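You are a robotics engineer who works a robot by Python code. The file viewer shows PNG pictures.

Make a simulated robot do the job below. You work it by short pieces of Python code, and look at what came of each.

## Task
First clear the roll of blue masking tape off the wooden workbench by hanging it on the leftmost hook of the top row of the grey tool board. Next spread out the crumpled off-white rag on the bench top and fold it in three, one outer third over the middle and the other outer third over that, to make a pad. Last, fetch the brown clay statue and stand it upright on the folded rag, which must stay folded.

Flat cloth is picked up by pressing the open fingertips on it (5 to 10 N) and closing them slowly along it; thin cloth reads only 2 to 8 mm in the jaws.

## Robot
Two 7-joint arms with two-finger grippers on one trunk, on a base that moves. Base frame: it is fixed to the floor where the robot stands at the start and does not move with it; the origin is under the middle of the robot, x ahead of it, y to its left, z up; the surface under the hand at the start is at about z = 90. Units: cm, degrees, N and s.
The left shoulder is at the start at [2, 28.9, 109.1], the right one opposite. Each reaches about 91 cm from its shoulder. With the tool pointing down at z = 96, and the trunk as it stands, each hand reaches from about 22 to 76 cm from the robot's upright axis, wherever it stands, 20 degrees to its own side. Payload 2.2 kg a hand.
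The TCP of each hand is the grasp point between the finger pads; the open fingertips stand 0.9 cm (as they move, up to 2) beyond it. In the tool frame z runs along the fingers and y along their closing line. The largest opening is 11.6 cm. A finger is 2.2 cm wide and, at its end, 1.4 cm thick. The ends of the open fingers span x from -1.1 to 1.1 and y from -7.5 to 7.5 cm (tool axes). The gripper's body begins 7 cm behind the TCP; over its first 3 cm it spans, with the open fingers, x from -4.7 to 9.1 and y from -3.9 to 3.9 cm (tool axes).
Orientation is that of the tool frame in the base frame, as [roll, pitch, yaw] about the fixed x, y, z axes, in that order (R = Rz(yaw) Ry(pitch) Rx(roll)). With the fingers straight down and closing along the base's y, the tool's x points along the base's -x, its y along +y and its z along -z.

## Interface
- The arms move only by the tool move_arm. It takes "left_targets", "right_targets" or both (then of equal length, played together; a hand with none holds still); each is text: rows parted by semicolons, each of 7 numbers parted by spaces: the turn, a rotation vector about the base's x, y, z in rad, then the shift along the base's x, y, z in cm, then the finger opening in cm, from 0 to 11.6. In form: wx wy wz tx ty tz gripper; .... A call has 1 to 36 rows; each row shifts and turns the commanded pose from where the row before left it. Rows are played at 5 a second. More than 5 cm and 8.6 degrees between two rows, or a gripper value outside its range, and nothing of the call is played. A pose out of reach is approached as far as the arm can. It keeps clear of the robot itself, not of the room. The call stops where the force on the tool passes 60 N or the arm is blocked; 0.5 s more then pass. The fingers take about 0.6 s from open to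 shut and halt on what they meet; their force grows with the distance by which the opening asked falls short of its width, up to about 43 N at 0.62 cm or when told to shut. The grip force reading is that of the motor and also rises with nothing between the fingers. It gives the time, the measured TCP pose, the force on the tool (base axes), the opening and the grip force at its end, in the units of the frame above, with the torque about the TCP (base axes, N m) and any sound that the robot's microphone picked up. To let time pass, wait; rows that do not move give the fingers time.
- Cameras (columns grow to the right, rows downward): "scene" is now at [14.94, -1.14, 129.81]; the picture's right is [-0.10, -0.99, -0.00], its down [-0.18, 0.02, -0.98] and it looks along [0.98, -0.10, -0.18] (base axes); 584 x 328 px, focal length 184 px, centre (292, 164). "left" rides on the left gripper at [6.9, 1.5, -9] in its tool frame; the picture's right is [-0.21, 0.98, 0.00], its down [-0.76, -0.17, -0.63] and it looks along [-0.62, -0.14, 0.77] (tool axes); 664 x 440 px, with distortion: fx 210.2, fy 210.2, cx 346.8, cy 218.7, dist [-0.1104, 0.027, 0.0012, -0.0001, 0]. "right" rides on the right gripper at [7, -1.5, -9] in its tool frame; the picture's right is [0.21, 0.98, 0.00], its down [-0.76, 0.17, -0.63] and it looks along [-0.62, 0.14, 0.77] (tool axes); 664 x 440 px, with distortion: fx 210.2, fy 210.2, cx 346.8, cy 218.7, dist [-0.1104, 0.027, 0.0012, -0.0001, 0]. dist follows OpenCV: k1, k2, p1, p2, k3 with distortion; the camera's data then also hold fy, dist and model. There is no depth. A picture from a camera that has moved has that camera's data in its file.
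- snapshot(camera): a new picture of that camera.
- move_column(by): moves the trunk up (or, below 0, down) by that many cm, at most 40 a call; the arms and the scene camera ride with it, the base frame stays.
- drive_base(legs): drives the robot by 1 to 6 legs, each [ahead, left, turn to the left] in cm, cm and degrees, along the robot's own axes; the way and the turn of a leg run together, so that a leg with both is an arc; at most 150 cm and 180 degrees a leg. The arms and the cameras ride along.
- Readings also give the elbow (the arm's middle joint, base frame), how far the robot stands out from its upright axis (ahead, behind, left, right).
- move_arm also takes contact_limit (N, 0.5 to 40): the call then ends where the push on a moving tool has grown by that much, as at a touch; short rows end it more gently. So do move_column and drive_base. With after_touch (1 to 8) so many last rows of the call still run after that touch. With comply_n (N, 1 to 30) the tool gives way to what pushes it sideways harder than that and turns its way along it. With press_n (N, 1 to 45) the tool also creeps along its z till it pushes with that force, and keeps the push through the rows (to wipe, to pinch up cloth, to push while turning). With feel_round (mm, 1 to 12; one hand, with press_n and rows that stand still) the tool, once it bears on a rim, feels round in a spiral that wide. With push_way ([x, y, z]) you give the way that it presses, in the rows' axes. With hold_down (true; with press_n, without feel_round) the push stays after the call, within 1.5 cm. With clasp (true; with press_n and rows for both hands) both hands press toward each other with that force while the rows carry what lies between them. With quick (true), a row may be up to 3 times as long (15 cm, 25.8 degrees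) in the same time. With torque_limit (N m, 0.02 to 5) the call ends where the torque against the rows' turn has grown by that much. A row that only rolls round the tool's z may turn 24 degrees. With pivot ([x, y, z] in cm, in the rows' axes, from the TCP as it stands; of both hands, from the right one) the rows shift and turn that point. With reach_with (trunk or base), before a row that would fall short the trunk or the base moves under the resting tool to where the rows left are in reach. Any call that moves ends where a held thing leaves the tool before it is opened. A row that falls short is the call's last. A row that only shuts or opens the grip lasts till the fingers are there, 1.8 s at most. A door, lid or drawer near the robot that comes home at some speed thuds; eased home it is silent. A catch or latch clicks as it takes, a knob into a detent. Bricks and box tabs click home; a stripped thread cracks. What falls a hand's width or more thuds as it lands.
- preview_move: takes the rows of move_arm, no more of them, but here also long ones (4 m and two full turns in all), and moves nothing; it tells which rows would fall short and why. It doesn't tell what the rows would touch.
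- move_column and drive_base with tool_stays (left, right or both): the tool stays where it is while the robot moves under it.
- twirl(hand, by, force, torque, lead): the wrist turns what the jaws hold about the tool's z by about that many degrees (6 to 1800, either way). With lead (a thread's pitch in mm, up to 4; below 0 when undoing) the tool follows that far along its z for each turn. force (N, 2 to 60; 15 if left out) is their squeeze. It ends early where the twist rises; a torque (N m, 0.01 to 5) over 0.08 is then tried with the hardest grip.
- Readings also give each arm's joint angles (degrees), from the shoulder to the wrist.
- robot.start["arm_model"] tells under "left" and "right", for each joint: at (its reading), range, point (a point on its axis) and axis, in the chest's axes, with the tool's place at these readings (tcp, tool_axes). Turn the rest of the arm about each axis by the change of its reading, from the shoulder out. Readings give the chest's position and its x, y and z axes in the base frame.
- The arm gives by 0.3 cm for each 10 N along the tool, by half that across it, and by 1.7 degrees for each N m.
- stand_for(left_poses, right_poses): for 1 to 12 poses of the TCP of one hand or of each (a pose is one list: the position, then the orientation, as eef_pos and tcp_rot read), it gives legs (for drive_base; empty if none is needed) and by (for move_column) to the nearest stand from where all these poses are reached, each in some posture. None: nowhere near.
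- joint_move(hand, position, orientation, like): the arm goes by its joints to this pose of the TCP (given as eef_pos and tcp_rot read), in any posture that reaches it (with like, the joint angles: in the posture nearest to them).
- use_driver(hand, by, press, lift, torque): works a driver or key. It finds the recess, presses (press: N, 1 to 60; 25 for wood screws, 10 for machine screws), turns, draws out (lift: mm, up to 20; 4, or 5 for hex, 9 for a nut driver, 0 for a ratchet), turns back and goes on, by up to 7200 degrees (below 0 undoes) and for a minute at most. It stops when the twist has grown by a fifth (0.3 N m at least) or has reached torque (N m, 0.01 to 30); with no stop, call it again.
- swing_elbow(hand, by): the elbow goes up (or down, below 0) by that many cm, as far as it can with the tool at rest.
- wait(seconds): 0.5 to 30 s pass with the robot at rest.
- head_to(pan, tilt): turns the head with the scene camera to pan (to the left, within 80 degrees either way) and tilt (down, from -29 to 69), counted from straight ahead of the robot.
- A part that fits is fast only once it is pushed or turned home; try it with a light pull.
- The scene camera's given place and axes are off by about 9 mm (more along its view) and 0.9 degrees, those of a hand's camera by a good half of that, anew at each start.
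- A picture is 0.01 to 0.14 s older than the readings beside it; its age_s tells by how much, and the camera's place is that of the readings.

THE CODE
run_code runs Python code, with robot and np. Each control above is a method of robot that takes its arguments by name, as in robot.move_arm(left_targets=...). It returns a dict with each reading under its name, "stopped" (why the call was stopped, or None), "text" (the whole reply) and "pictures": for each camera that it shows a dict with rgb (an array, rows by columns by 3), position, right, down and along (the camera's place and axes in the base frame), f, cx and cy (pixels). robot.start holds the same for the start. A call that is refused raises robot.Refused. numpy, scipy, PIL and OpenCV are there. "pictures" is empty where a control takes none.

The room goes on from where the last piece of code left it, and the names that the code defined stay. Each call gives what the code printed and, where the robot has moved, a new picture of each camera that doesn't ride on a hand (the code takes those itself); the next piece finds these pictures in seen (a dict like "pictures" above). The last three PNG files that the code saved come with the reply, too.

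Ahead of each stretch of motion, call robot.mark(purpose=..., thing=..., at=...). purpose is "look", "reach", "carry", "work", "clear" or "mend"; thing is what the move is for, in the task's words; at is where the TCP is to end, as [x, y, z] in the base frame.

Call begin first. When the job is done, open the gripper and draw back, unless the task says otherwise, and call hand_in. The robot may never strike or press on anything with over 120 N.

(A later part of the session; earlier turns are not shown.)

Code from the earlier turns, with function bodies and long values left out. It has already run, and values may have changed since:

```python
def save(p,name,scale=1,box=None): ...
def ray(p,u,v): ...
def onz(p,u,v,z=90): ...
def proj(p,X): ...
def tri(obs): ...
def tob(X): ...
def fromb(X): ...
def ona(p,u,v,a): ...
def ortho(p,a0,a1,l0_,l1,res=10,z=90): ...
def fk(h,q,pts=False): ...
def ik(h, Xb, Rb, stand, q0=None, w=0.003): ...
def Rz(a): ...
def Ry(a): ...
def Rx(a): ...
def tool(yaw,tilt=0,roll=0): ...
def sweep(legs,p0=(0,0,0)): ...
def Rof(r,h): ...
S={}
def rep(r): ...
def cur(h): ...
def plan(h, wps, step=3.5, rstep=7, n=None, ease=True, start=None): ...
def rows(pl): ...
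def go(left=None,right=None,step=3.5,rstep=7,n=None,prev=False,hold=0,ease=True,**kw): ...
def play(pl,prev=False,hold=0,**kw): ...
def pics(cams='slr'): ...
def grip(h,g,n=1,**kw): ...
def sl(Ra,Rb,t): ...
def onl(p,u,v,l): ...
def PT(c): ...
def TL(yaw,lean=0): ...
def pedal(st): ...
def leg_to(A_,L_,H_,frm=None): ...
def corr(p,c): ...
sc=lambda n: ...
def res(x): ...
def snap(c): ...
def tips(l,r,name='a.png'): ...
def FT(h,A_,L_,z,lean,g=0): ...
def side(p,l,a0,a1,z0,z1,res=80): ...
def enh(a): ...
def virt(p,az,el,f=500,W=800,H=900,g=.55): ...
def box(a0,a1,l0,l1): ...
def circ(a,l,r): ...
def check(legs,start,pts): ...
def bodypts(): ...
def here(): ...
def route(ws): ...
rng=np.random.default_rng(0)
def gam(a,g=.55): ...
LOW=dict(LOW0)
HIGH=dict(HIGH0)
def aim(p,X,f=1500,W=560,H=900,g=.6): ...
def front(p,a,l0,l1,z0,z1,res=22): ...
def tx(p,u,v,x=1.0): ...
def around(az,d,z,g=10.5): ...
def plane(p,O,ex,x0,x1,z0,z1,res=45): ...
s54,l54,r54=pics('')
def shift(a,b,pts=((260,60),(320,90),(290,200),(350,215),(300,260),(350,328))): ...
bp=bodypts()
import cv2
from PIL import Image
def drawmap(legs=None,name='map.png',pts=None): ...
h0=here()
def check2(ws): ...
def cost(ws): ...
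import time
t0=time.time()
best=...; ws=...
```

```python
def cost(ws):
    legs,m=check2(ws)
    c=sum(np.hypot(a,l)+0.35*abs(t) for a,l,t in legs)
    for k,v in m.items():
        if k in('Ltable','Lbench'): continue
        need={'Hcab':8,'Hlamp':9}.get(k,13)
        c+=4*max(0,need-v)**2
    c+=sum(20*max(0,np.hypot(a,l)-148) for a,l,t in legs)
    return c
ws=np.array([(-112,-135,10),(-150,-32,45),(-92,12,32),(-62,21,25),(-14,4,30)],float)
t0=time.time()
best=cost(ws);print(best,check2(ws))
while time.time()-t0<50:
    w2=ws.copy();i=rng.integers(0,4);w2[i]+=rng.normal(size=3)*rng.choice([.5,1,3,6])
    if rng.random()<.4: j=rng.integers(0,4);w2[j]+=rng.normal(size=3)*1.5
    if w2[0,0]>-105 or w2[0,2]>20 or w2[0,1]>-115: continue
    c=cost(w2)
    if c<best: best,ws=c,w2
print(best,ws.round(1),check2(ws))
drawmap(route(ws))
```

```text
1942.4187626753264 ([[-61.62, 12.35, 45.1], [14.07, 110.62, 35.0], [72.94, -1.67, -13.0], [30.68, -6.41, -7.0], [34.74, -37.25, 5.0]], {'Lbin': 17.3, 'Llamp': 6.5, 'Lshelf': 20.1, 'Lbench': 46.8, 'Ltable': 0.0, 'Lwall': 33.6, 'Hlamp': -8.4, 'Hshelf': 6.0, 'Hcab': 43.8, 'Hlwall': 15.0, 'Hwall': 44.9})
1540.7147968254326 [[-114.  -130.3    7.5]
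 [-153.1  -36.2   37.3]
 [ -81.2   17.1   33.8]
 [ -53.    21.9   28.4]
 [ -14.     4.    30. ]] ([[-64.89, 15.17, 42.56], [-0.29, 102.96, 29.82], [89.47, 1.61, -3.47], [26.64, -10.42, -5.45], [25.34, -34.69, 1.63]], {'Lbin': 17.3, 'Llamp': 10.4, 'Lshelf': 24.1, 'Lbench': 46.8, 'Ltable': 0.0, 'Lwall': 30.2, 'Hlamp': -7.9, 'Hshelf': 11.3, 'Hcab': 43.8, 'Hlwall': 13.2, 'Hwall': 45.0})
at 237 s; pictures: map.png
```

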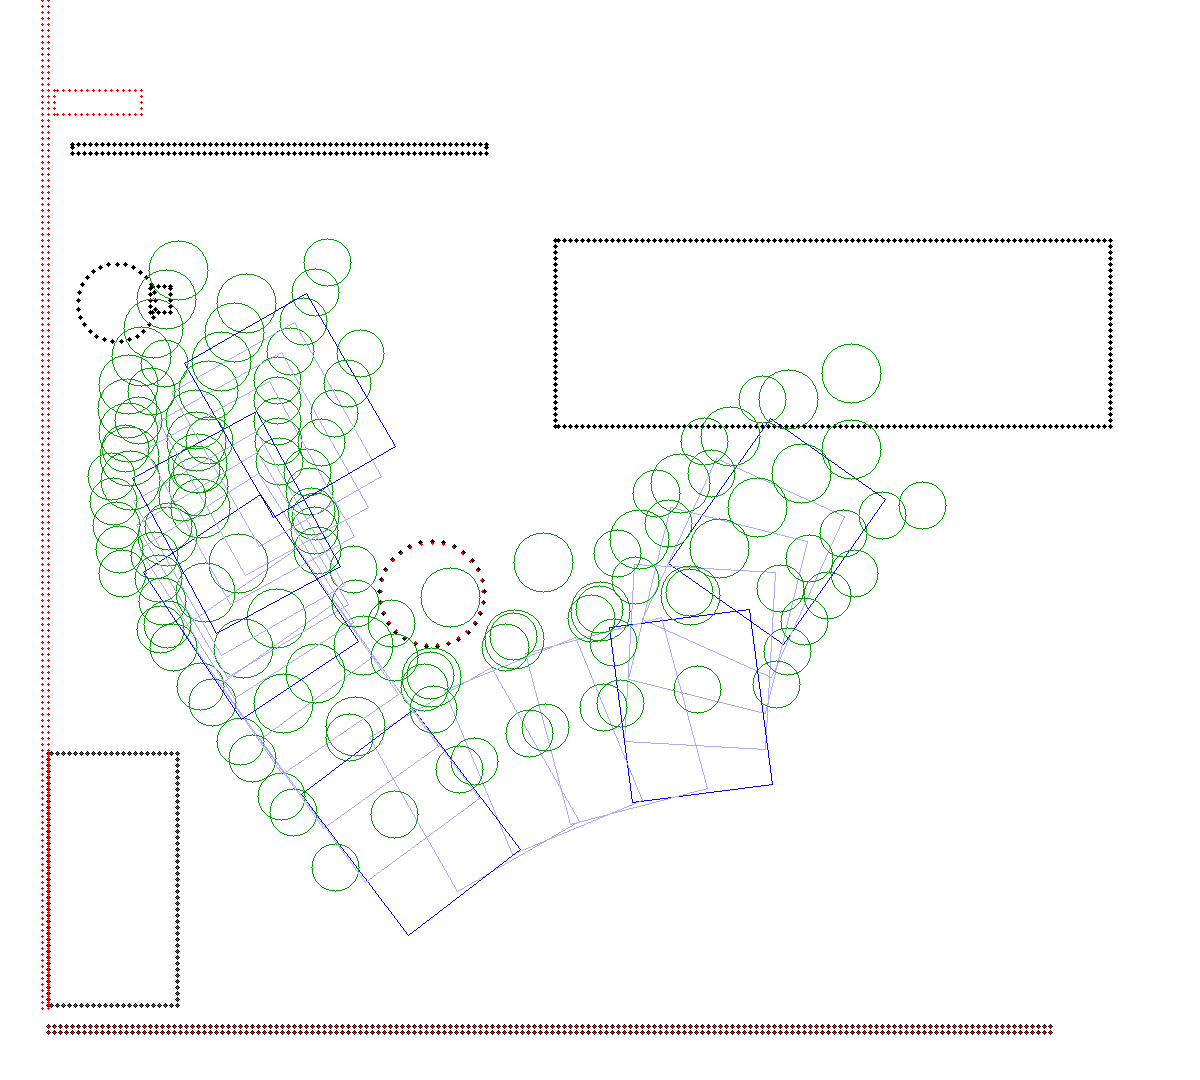

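```python
def path(legs,start,n=24):
    x=np.array(start[:2],float);h=start[2];X=[];Hh=[]
    for a,l,t in legs:
        hs=np.radians(h+t*(np.arange(n)+.5)/n)
        d=np.c_[np.cos(hs)*a-np.sin(hs)*l,np.sin(hs)*a+np.cos(hs)*l]/n
        xs=x+np.cumsum(d,0);X.append(xs);Hh.append(h+t*(np.arange(n)+1)/n);x=xs[-1];h+=t
    return np.vstack(X),np.radians(np.concatenate(Hh))
BP=np.array(bp)
def clear(legs,start):
    X,Hh=path(legs,start);c,s_=np.cos(Hh),np.sin(Hh)
    def loc(p): d=np.array(p)-X;return np.c_[c*d[:,0]+s_*d[:,1],-s_*d[:,0]+c*d[:,1]]
    def wor(q): return X+np.c_[c*q[0]-s_*q[1],s_*q[0]+c*q[1]]
    def sdb(q,half): e=np.abs(q)-half;return np.linalg.norm(np.maximum(e,0),axis=1)+np.minimum(e.max(1),0)
    m={}
    q=loc((-78,-44));m['Llamp']=(sdb(q+[1.3,0],[29.5,23.5])-17.5).min()
    m['Hlamp']=min((np.linalg.norm(q-p[:2],axis=1)-p[2]-17).min() for p in BP[[0,1,3,5]])
    m['Elamp']=min((np.linalg.norm(q-p[:2],axis=1)-p[2]-17).min() for p in BP[[2,4]])
    cs=[np.array(k) for k in((28.2,23.5,0),(28.2,-23.5,0),(-30.8,-23.5,0),(-30.8,23.5,0),(-10,23.5,0),(10,23.5,0))]+list(BP)+[np.array([17,30,8])]
    Wp=[(wor(p),p[2]) for p in cs]
    m['shelf']=min((sdb(w-[-175,62.5],[44,21.5])-r_).min() for w,r_ in Wp)
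    m['lwall']=min((84-w[:,1]-r_).min() for w,r_ in Wp)
    m['wall']=min((w[:,0]+223-r_).min() for w,r_ in Wp)
    m['bin']=(sdb(loc((19,57))+[1.3,0],[29.5,23.5])-15).min()
    return {k:round(float(v),1) for k,v in m.items()},m
NEED=dict(Llamp=14,Hlamp=12,Elamp=5,shelf=12,lwall=16,wall=25,bin=12)
def cost(ws):
    legs=route(ws);m=clear(legs,h0)[1]
    c=sum(np.hypot(a,l)+0.3*abs(t) for a,l,t in legs)
    for k,v in m.items(): c+=3*max(0,NEED[k]-v)**2
    return c+sum(20*max(0,np.hypot(a,l)-148) for a,l,t in legs)
res_=[]
for w0 in ([(-115,-140,30),(-142,-28,70),(-88,12,30),(-14,6,30)],[(-125,-130,60),(-142,-28,60),(-80,16,30),(-14,6,30)]):
    ws=np.array(w0,float);t0=time.time();best=cost(ws)
    while time.time()-t0<20:
        w2=ws.copy();i=rng.integers(0,3);w2[i]+=rng.normal(size=3)*rng.choice([.5,1,3,6])
        if rng.random()<.4: j=rng.integers(0,3);w2[j]+=rng.normal(size=3)*1.5
        if w2[0,0]>-105 or w2[0,1]>-110: continue
        c=cost(w2)
        if c<best: best,ws=c,w2
    print(best,ws.round(1),route(ws),clear(route(ws),h0)[0]);res_.append((best,ws))
ws=min(res_,key=lambda x:x[0])[1]
drawmap(route(ws))
```

```text
744.147452905644 [[-116.6 -131.2   62.1]
 [-156.5  -54.2   64.5]
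 [ -51.3   23.4  -11.5]
 [ -14.     6.    30. ]] [[-59.09, 47.41, 97.16], [50.86, 70.26, 2.49], [138.76, 24.17, -76.07], [34.78, -23.64, 41.53]] {'Llamp': 14.6, 'Hlamp': 6.9, 'Elamp': 1.2, 'shelf': 3.6, 'lwall': 24.2, 'wall': 32.0, 'bin': 11.2}
745.0107581915454 [[-111.9 -131.9   65.9]
 [-155.7  -56.6   66.2]
 [ -49.6   22.8  -13.8]
 [ -14.     6.    30. ]] [[-53.09, 47.68, 101.03], [51.1, 70.63, 0.3], [141.52, 26.41, -80.01], [33.68, -22.21, 43.78]] {'Llamp': 14.9, 'Hlamp': 6.7, 'Elamp': 0.7, 'shelf': 4.0, 'lwall': 24.6, 'wall': 33.3, 'bin': 11.2}
at 237 s; pictures: map.png
```

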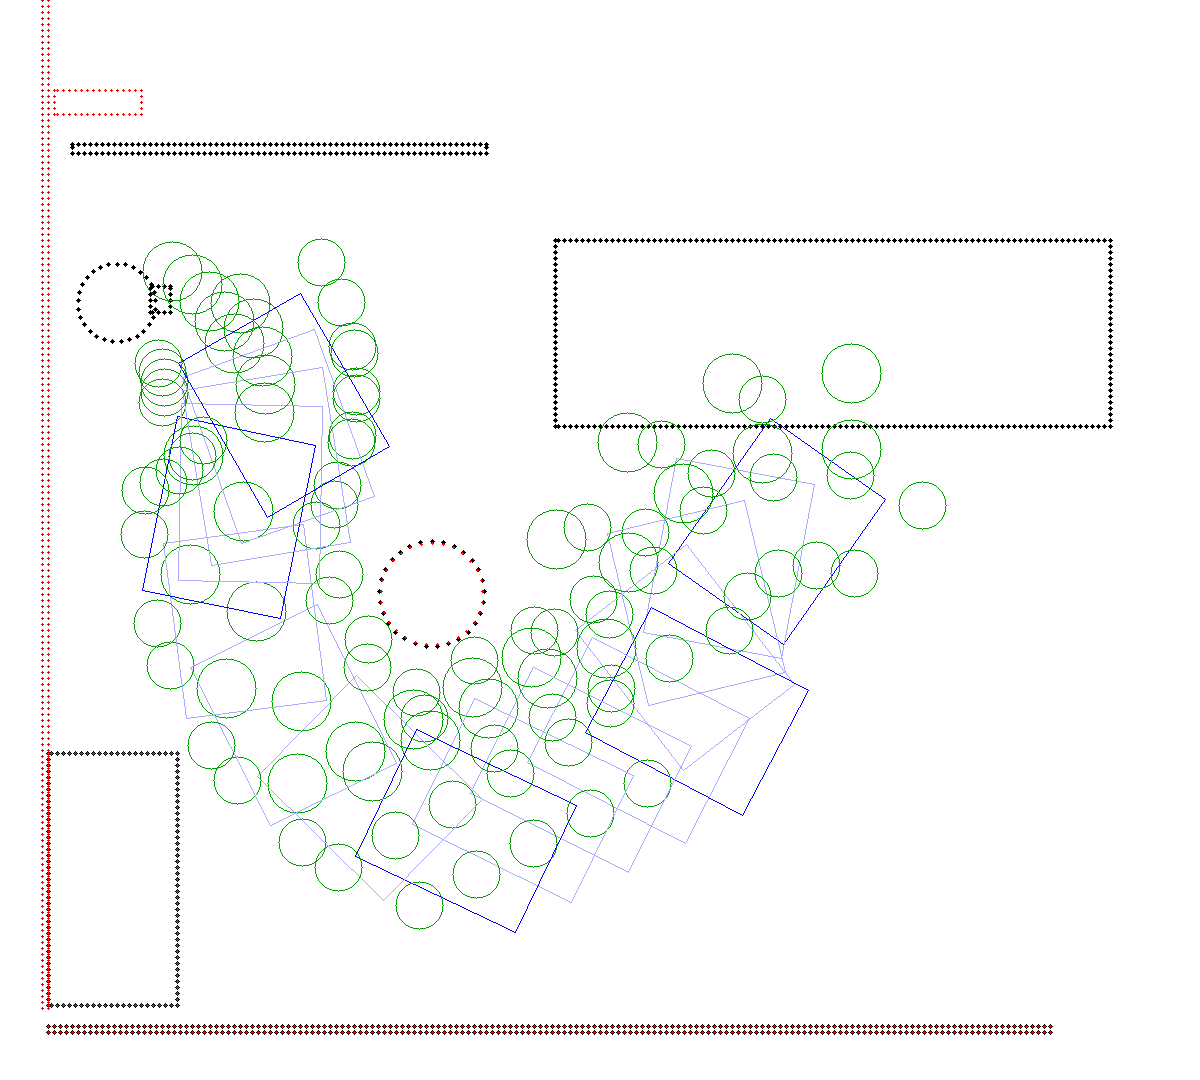

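```python
_clear=clear
def clear(legs,start):
    _,m=_clear(legs,start)
    X,Hh=path(legs,start);c,s_=np.cos(Hh),np.sin(Hh)
    def wor(q): return X+np.c_[c*q[0]-s_*q[1],s_*q[0]+c*q[1]]
    a=np.array([-65,-35.]);b=np.array([-91,-53.])
    def seg(w): t=np.clip((w-a)@(b-a)/((b-a)@(b-a)),0,1);return np.linalg.norm(w-a-t[:,None]*(b-a),axis=1)-4
    m['Hlamp']=min((np.linalg.norm(wor(p)-[-78,-44],axis=1)-p[2]-17).min() for p in BP[[3,5]])
    m['Elamp']=min((seg(wor(p))-p[2]).min() for p in BP[[0,1,2,4]])
    # statue / left wrist against things on the white table (control box)
    m['box']=min((np.linalg.norm(np.maximum(np.abs(wor(p)-[12,-112])-[27,27],0),axis=1)-p[2]).min() for p in (BP[3],np.array([33,23,9])))
    return {k:round(float(v),1) for k,v in m.items()},m
NEED=dict(Llamp=13,Hlamp=14,Elamp=10,shelf=12,lwall=18,wall=25,bin=12,box=6)
res_=[]
for w0 in ([(-120,-145,30),(-150,-40,65),(-72,15,20),(-14,4,30)],[(-130,-135,55),(-142,-28,55),(-80,16,25),(-14,4,30)]):
    ws=np.array(w0,float);t0=time.time();best=cost(ws)
    while time.time()-t0<22:
        w2=ws.copy();i=rng.integers(0,3);w2[i]+=rng.normal(size=3)*rng.choice([.5,1,3,6])
        if rng.random()<.5: j=rng.integers(0,3);w2[j]+=rng.normal(size=3)*1.5
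        if w2[0,0]>-105 or w2[0,1]>-100 or w2[2,2]<12: continue
        c=cost(w2)
        if c<best: best,ws=c,w2
    print(best,ws.round(1),route(ws),clear(route(ws),h0)[0]);res_.append((best,ws))
ws=min(res_,key=lambda x:x[0])[1]
drawmap(route(ws))
```

```text
466.44990031383014 [[-162.5 -123.2   13.9]
 [-162.4  -64.9   63.1]
 [ -58.1   22.3   13.8]
 [ -14.     4.    30. ]] [[-114.92, 16.87, 49.01], [37.58, 46.91, 49.21], [140.16, 3.64, -49.36], [34.25, -33.54, 16.23]] {'Llamp': 11.4, 'Hlamp': 13.5, 'Elamp': 8.0, 'shelf': 8.8, 'lwall': 17.7, 'wall': 24.9, 'bin': 12.5, 'box': 5.1}
477.06350279202485 [[-160.6 -134.9   23.1]
 [-160.2  -55.4   57.4]
 [ -58.7   22.    14.9]
 [ -14.     4.    30. ]] [[-111.36, 14.47, 58.2], [52.46, 61.34, 34.32], [130.59, 2.63, -42.57], [34.55, -33.74, 15.15]] {'Llamp': 11.5, 'Hlamp': 13.7, 'Elamp': 7.5, 'shelf': 8.8, 'lwall': 17.6, 'wall': 24.8, 'bin': 12.5, 'box': 4.9}
at 237 s; pictures: map.png
```

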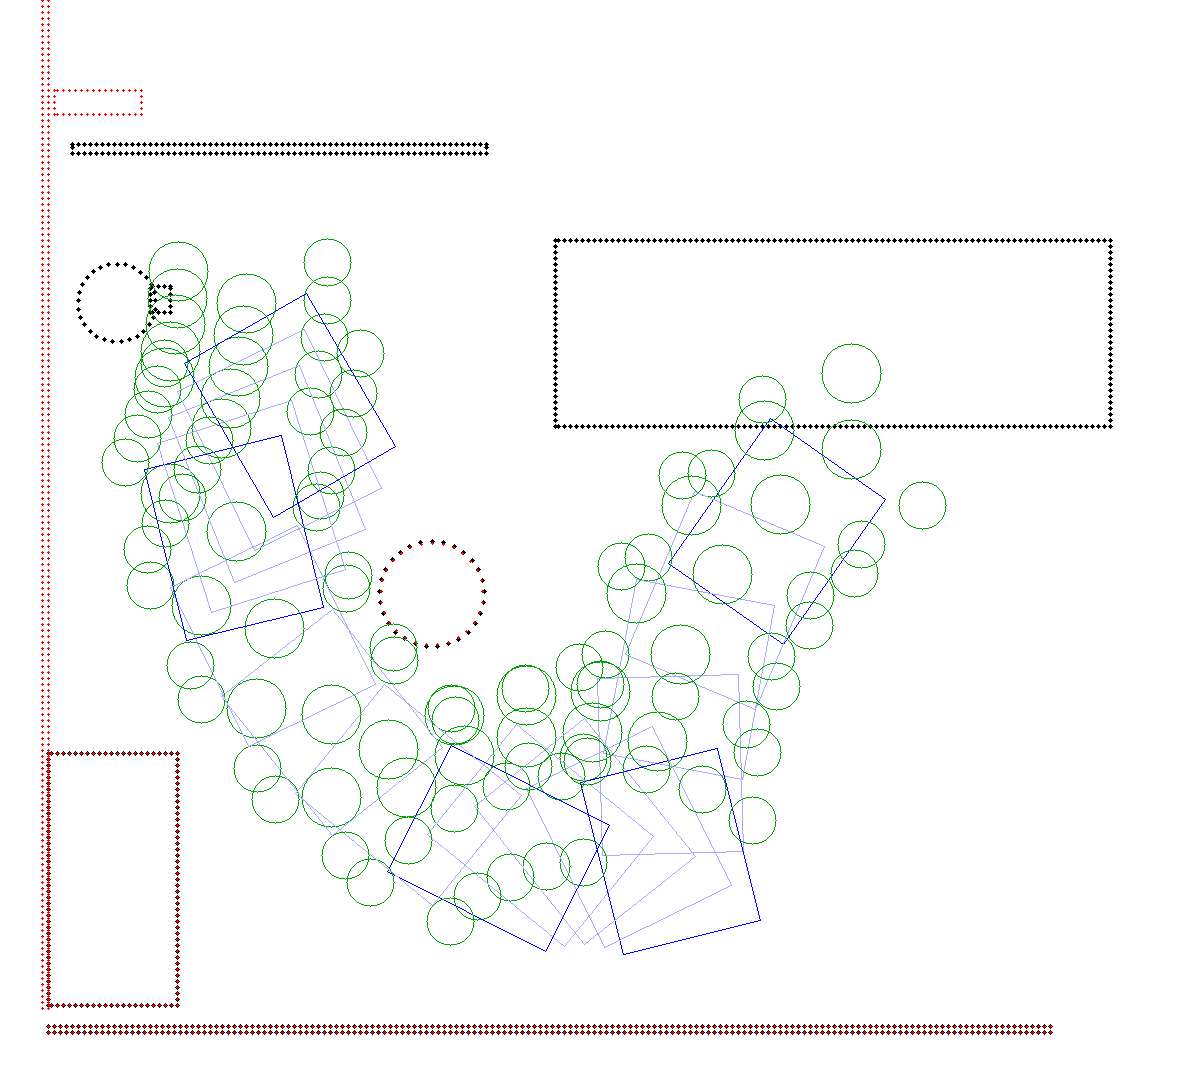

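```python
ps={k:v for k,v in list(globals().items()) if isinstance(v,dict) and 'rgb' in v and 'position' in v}
for k,v in ps.items():
    if k[0] in 'sr' and tob(v['position'])[0]<-20: print(k,tob(v['position']).round(0),tob(v['along']).round(2),v['rgb'].shape)
```

```text
r [ -35. -188.  111.] [ 0.5   0.39 -0.77] (440, 664, 3)
s36 [-73.  11. 139.] [-0.92 -0.05 -0.38] (328, 584, 3)
r36 [-92.  21. 111.] [-0.16 -0.62 -0.77] (440, 664, 3)
s37 [-166.  -20.  139.] [-0.    0.92 -0.38] (328, 584, 3)
r37 [-155.   -2.  111.] [-0.61  0.19 -0.77] (440, 664, 3)
s38 [-167.  -20.  139.] [-0.    0.92 -0.38] (328, 584, 3)
r38 [-155.   -2.  111.] [-0.61  0.19 -0.77] (440, 664, 3)
s39 [-157.  -28.  142.] [ 0.98  0.17 -0.09] (328, 584, 3)
s40 [-152. -119.  139.] [ 0.89 -0.24 -0.38] (328, 584, 3)
s41 [ -65. -194.  139.] [ 0.9   0.09 -0.43] (328, 584, 3)
r41 [ -47. -206.  111.] [ 0.18  0.61 -0.77] (440, 664, 3)
s42 [ -65. -194.  139.] [ 0.9   0.09 -0.43] (328, 584, 3)
r42 [ -47. -206.  111.] [ 0.18  0.61 -0.77] (440, 664, 3)
s43 [ -44. -167.  139.] [ 0.78 -0.45 -0.43] (328, 584, 3)
r43 [ -36. -188.  111.] [ 0.5   0.39 -0.77] (440, 664, 3)
s44 [ -44. -167.  139.] [ 0.78 -0.45 -0.43] (328, 584, 3)
r44 [ -36. -188.  111.] [ 0.5   0.39 -0.77] (440, 664, 3)
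s45 [ -44. -167.  139.] [ 0.78 -0.45 -0.43] (328, 584, 3)
r45 [ -36. -188.  111.] [ 0.5   0.39 -0.77] (440, 664, 3)
s46 [ -43. -168.  139.] [ 0.78 -0.45 -0.43] (328, 584, 3)
r46 [ -36. -188.  111.] [ 0.5   0.39 -0.77] (440, 664, 3)
s47 [ -44. -168.  139.] [ 0.78 -0.45 -0.43] (328, 584, 3)
r47 [ -36. -188.  111.] [ 0.5   0.39 -0.77] (440, 664, 3)
s50 [ -43. -168.  139.] [ 0.78 -0.45 -0.43] (328, 584, 3)
r50 [ -36. -188.  111.] [ 0.5   0.39 -0.77] (440, 664, 3)
s51 [ -44. -168.  139.] [ 0.78 -0.45 -0.43] (328, 584, 3)
r51 [ -36. -188.  111.] [ 0.5   0.39 -0.77] (440, 664, 3)
s52 [ -44. -167.  139.] [ 0.78 -0.45 -0.43] (328, 584, 3)
r52 [ -36. -188.  111.] [ 0.5   0.39 -0.77] (440, 664, 3)
s53 [ -44. -167.  139.] [ 0.78 -0.45 -0.43] (328, 584, 3)
r53 [ -36. -188.  111.] [ 0.5   0.39 -0.77] (440, 664, 3)
s54 [ -44. -167.  139.] [ 0.78 -0.45 -0.43] (328, 584, 3)
r54 [ -36. -188.  111.] [ 0.5   0.39 -0.77] (440, 664, 3)
s55 [ -43. -168.  139.] [ 0.78 -0.45 -0.43] (328, 584, 3)
r55 [ -35. -188.  111.] [ 0.5   0.39 -0.77] (440, 664, 3)
s56 [ -44. -168.  139.] [ 0.78 -0.45 -0.43] (328, 584, 3)
r56 [ -35. -188.  111.] [ 0.5   0.39 -0.77] (440, 664, 3)
s [ -44. -168.  139.] [ 0.78 -0.45 -0.43] (328, 584, 3)
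at 237 s; pictures: none, as the robot has not moved
```

```python
robot.mark(purpose='carry',thing='brown clay statue',at=list(fromb([69.6,39.3,100.7])))
WS=[(-160,-122,14),(-162,-64.5,63),(-58.1,22.3,14),(-14,4,30)]
print(clear(route(WS),here())[0])
r_=robot.drive_base(legs=route(WS[:2]));rep(r_)
s57,l57,r57=pics('slr')
print(shift(l54,l57))
```

```text
{'Llamp': 11.3, 'Hlamp': 11.7, 'Elamp': 8.0, 'shelf': 8.8, 'lwall': 17.6, 'wall': 26.1, 'bin': 12.5, 'box': 4.7}
t 246.7 stopped: None
left b [-146.93   -9.87  105.91] z [ 0.82  0.55 -0.14] y [-0.55  0.83  0.  ] F [  0.3   -0.64 -19.  ] w 8.08 gf 41.9 q [129.5, 2.0, 16.8, 124.2, -18.8, 71.1, -11.7] el [-174.9   -23.01  141.26]
right b [-143.23  -34.83  101.48] z [-0.01 -0.01 -1.  ] y [-0.83 -0.55  0.01] F [-0.5  -0.33 -0.3 ] w 4.44 gf 0.0 q [121.0, 13.5, 63.7, 119.1, -69.2, -61.2, 33.3] el [-116.74  -49.76  137.54]
robot [-163.06  -64.84] 63.8 chest [-162.65  -63.86  120.29] [-34.7, 14.3]
  > cut short: leg 1
[(-10, -13, 0.44), (-9, -12, 0.49), (1, 1, 0.44), (-2, 3, 0.41), (1, 1, 0.51), (0, 0, 0.58)]
at 247 s; pictures: scene, s.png, l.png, r.png
```

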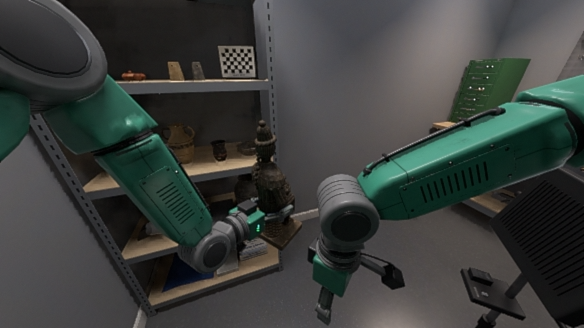

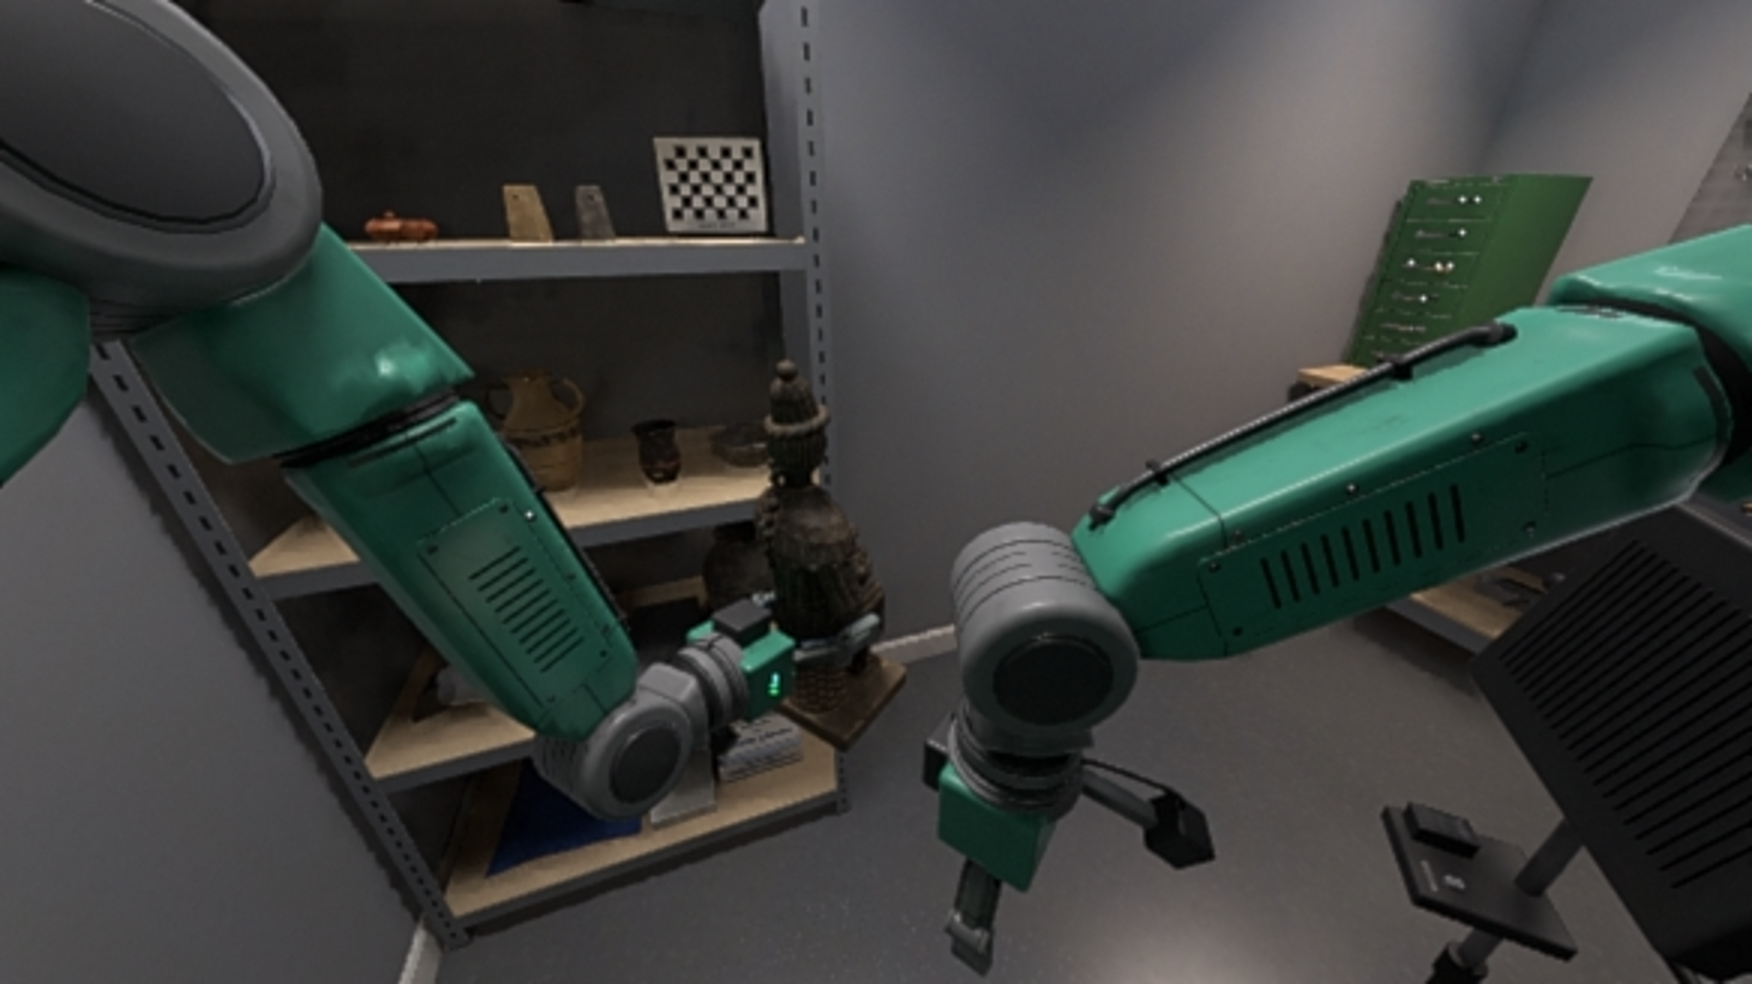

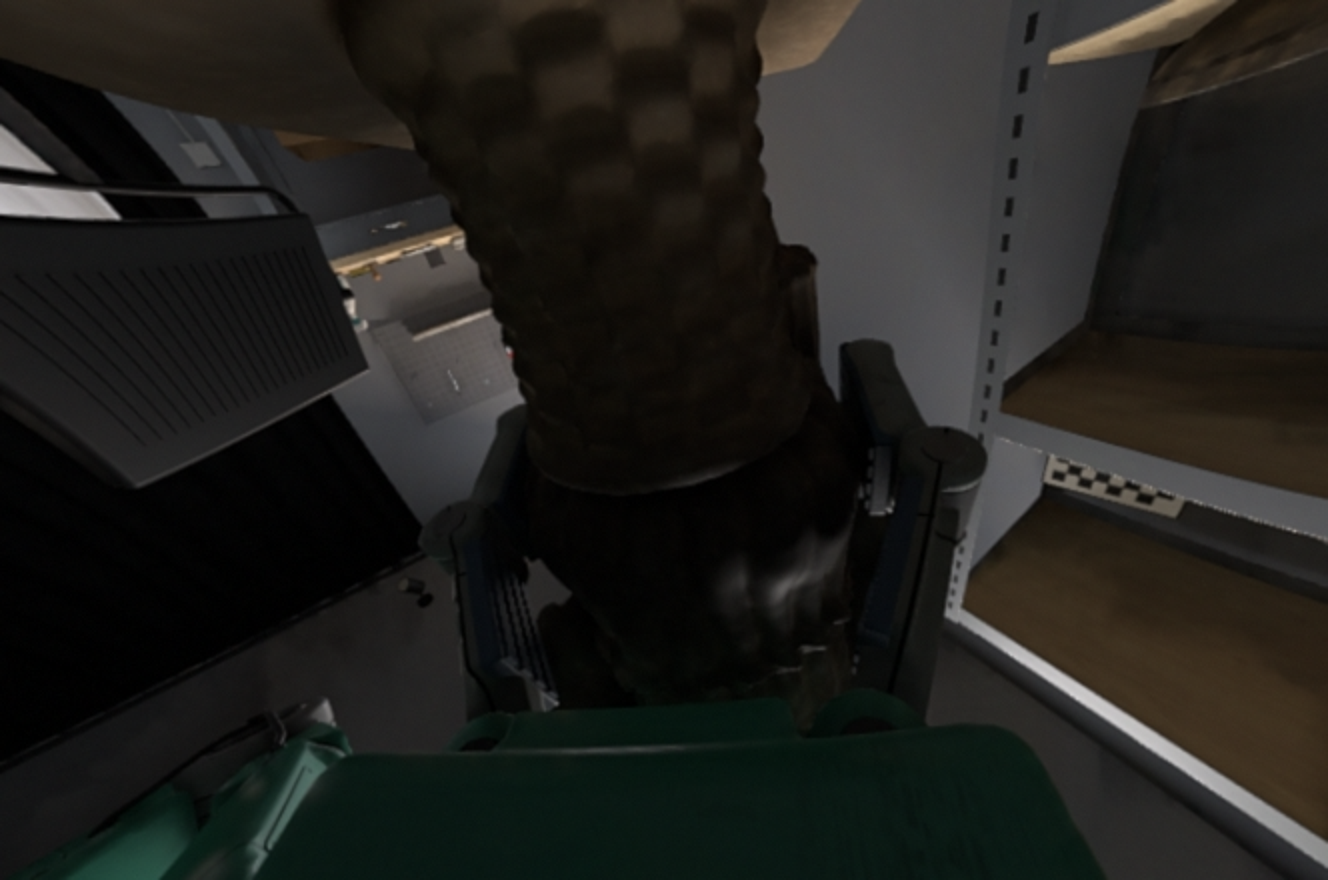

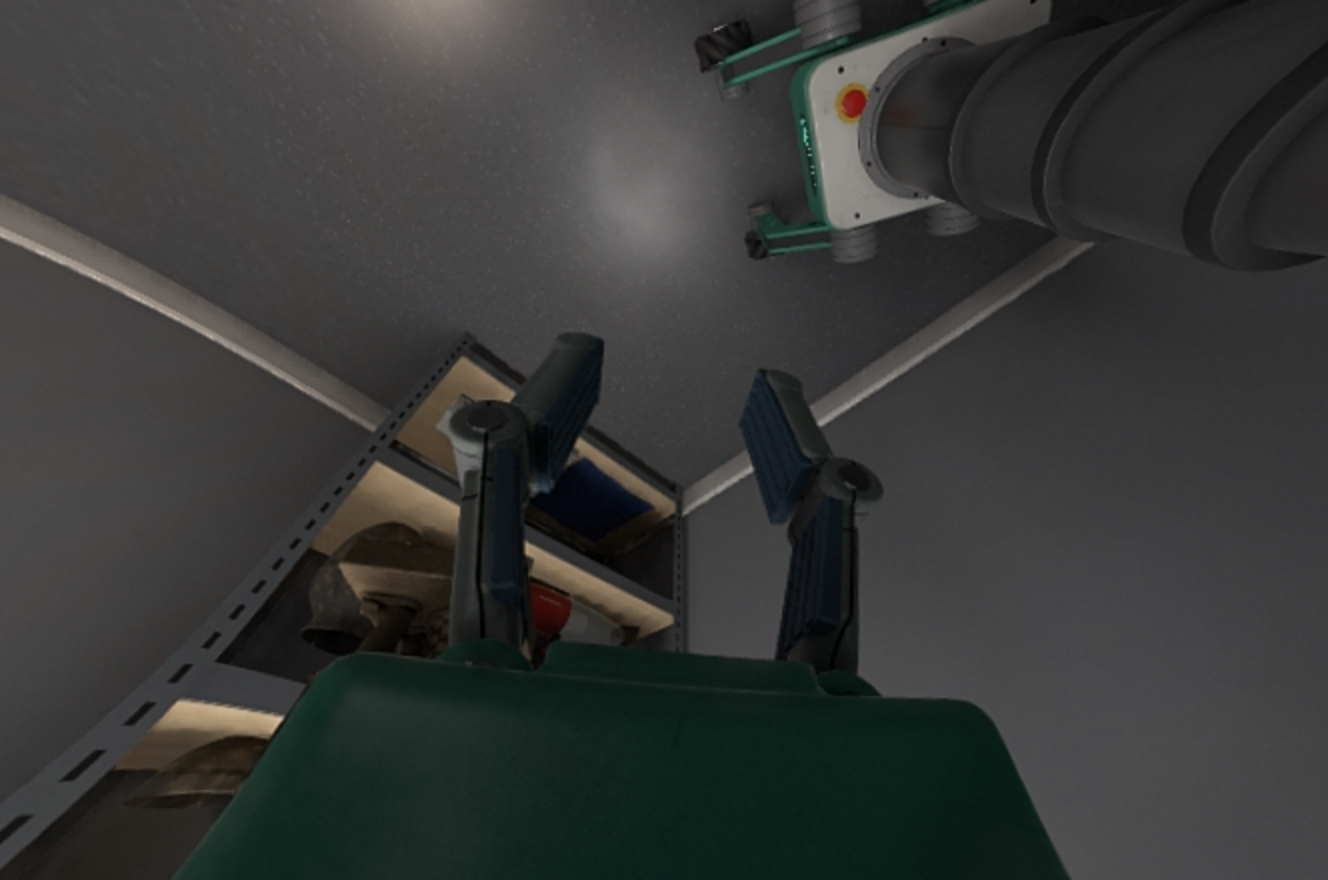

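```python
print([ln for ln in r_['text'].split('\n') if 'cut' in ln])
print(onz(r57,468/2,335/2,0),onz(s57,845/3,812/3,0))
print(route(WS[2:]),clear(route(WS[2:]),here())[0])
im=s57['rgb'].copy();im=cv2.resize(im,None,fx=3,fy=3,interpolation=cv2.INTER_CUBIC)
for X in [(-65,-35,115),(-91,-53,115),(-78,-44,0),(-78,-44,60),(-78,-44,90),(-131,41,0),(-131,41,140)]:
    u=proj(s57,fromb(X)[None]).ravel()*3;print(X,u)
    cv2.drawMarker(im,(int(u[0]),int(u[1])),(255,0,0),cv2.MARKER_CROSS,14,2)
Image.fromarray(im).save('a.png')
```

```text
['cut short: leg 1']
[-85.55 107.16   0.  ] [-86.57 106.97   0.  ]
[[140.8, 1.97, -49.8], [34.14, -33.6, 16.0]] {'Llamp': 11.8, 'Hlamp': 24.8, 'Elamp': 8.7, 'shelf': 8.1, 'lwall': 17.6, 'wall': 27.3, 'bin': 12.5, 'box': 115.6}
(-65, -35, 115) [1704.39  493.21]
(-91, -53, 115) [2030.13  704.52]
(-78, -44, 0) [1314.5  1156.04]
(-78, -44, 60) [1483.27  960.54]
(-78, -44, 90) [1629.87  790.72]
(-131, 41, 0) [846.32 812.25]
(-131, 41, 140) [817.83 220.69]
at 247 s; pictures: a.png
```

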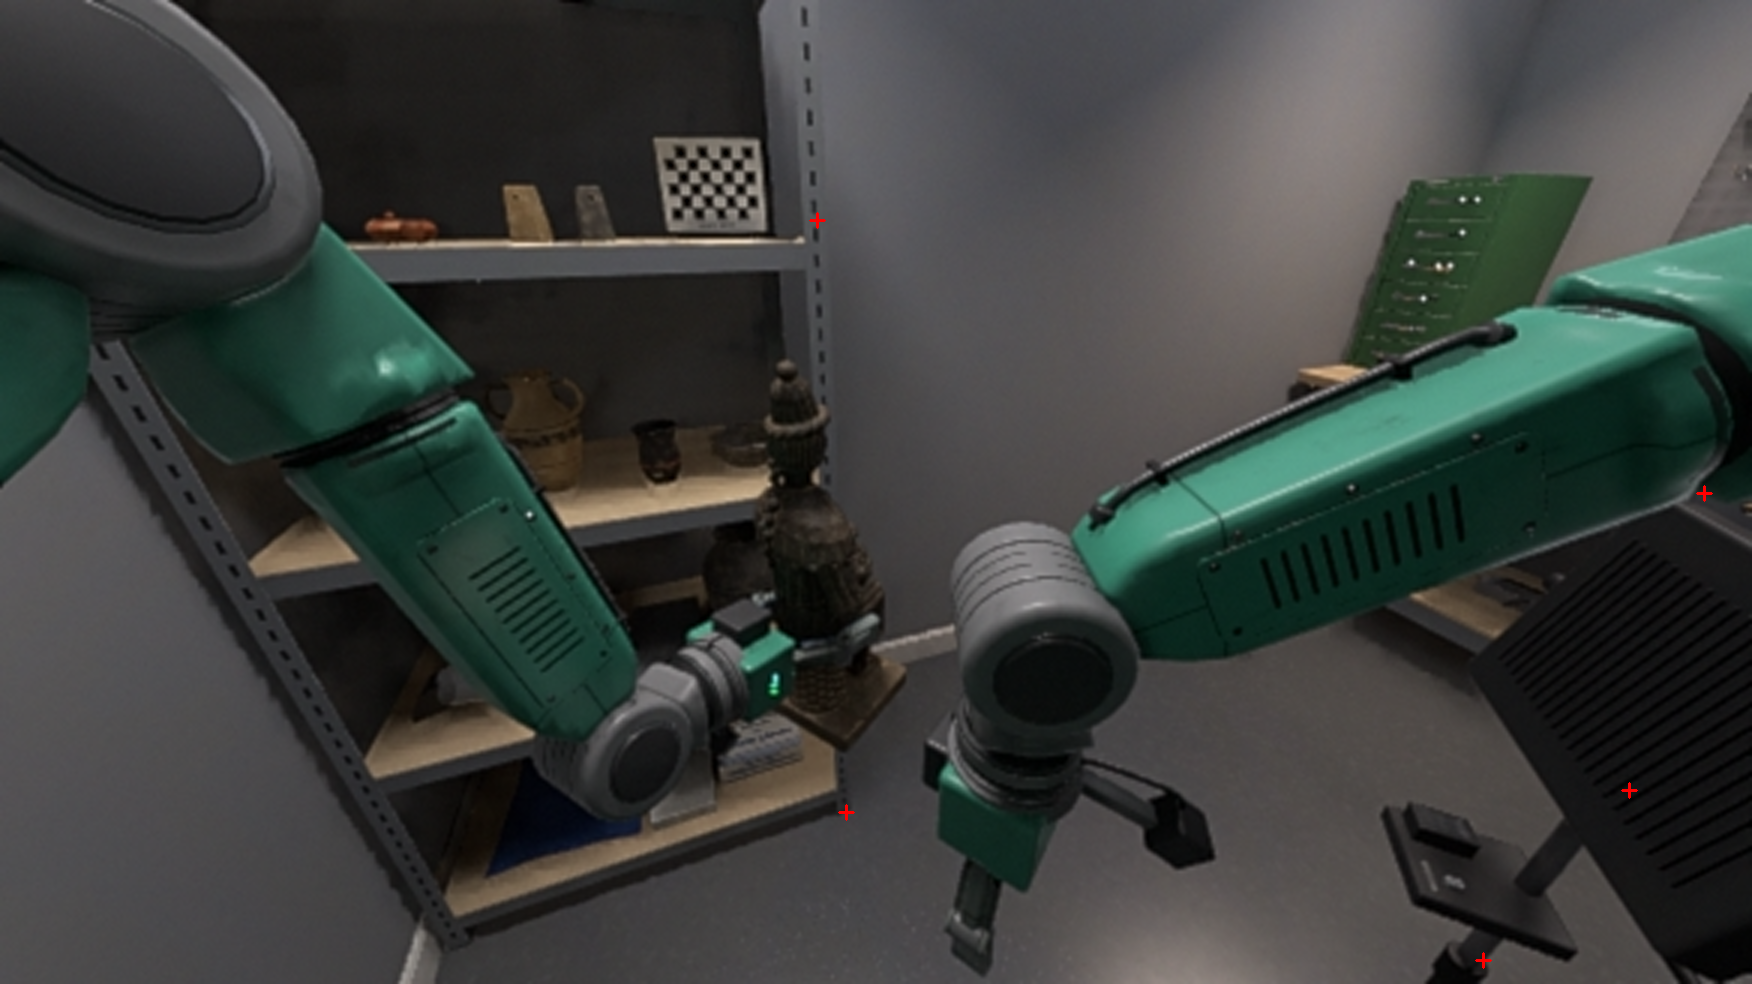

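```python
WS2=[(-57.5,22,14),(-8,3,30)]
print(clear(route(WS2),here())[0],check(route(WS2),here(),bp)[0])
r_=robot.drive_base(legs=route(WS2));rep(r_)
s58,l58,r58=pics('slr')
```

```text
{'Llamp': 11.5, 'Hlamp': 24.6, 'Elamp': 8.5, 'shelf': 8.3, 'lwall': 17.9, 'wall': 27.3, 'bin': 9.2, 'box': 114.6} {'Lbin': 12.6, 'Llamp': 11.5, 'Lshelf': 21.4, 'Lbench': 40.8, 'Ltable': 52.3, 'Lwall': 25.4, 'Hlamp': -3.1, 'Hshelf': 8.1, 'Hcab': 38.3, 'Hlwall': 17.9, 'Hwall': 27.7}
t 256.3 stopped: None
left b [ 36.71  39.29 105.9 ] z [ 0.99 -0.   -0.14] y [0.   1.   0.01] F [  0.94  -0.33 -19.2 ] w 8.08 gf 41.6 q [129.5, 2.1, 16.6, 124.4, -19.1, 71.3, -11.6] el [  5.91  44.38 140.95]
right b [ 25.88  16.44 101.41] z [-0.01 -0.01 -1.  ] y [-1.    0.01  0.01] F [ 0.58 -0.69  0.5 ] w 4.44 gf 0.1 q [121.0, 13.3, 63.8, 119.0, -69.2, -61.2, 33.5] el [ 39.06 -10.18 137.97]
robot [-7.22  3.08] 29.5 chest [ -6.22   3.11 120.21] [-34.7, 14.3]
  > cut short: leg 1
at 256 s; pictures: scene, s.png, l.png, r.png
```

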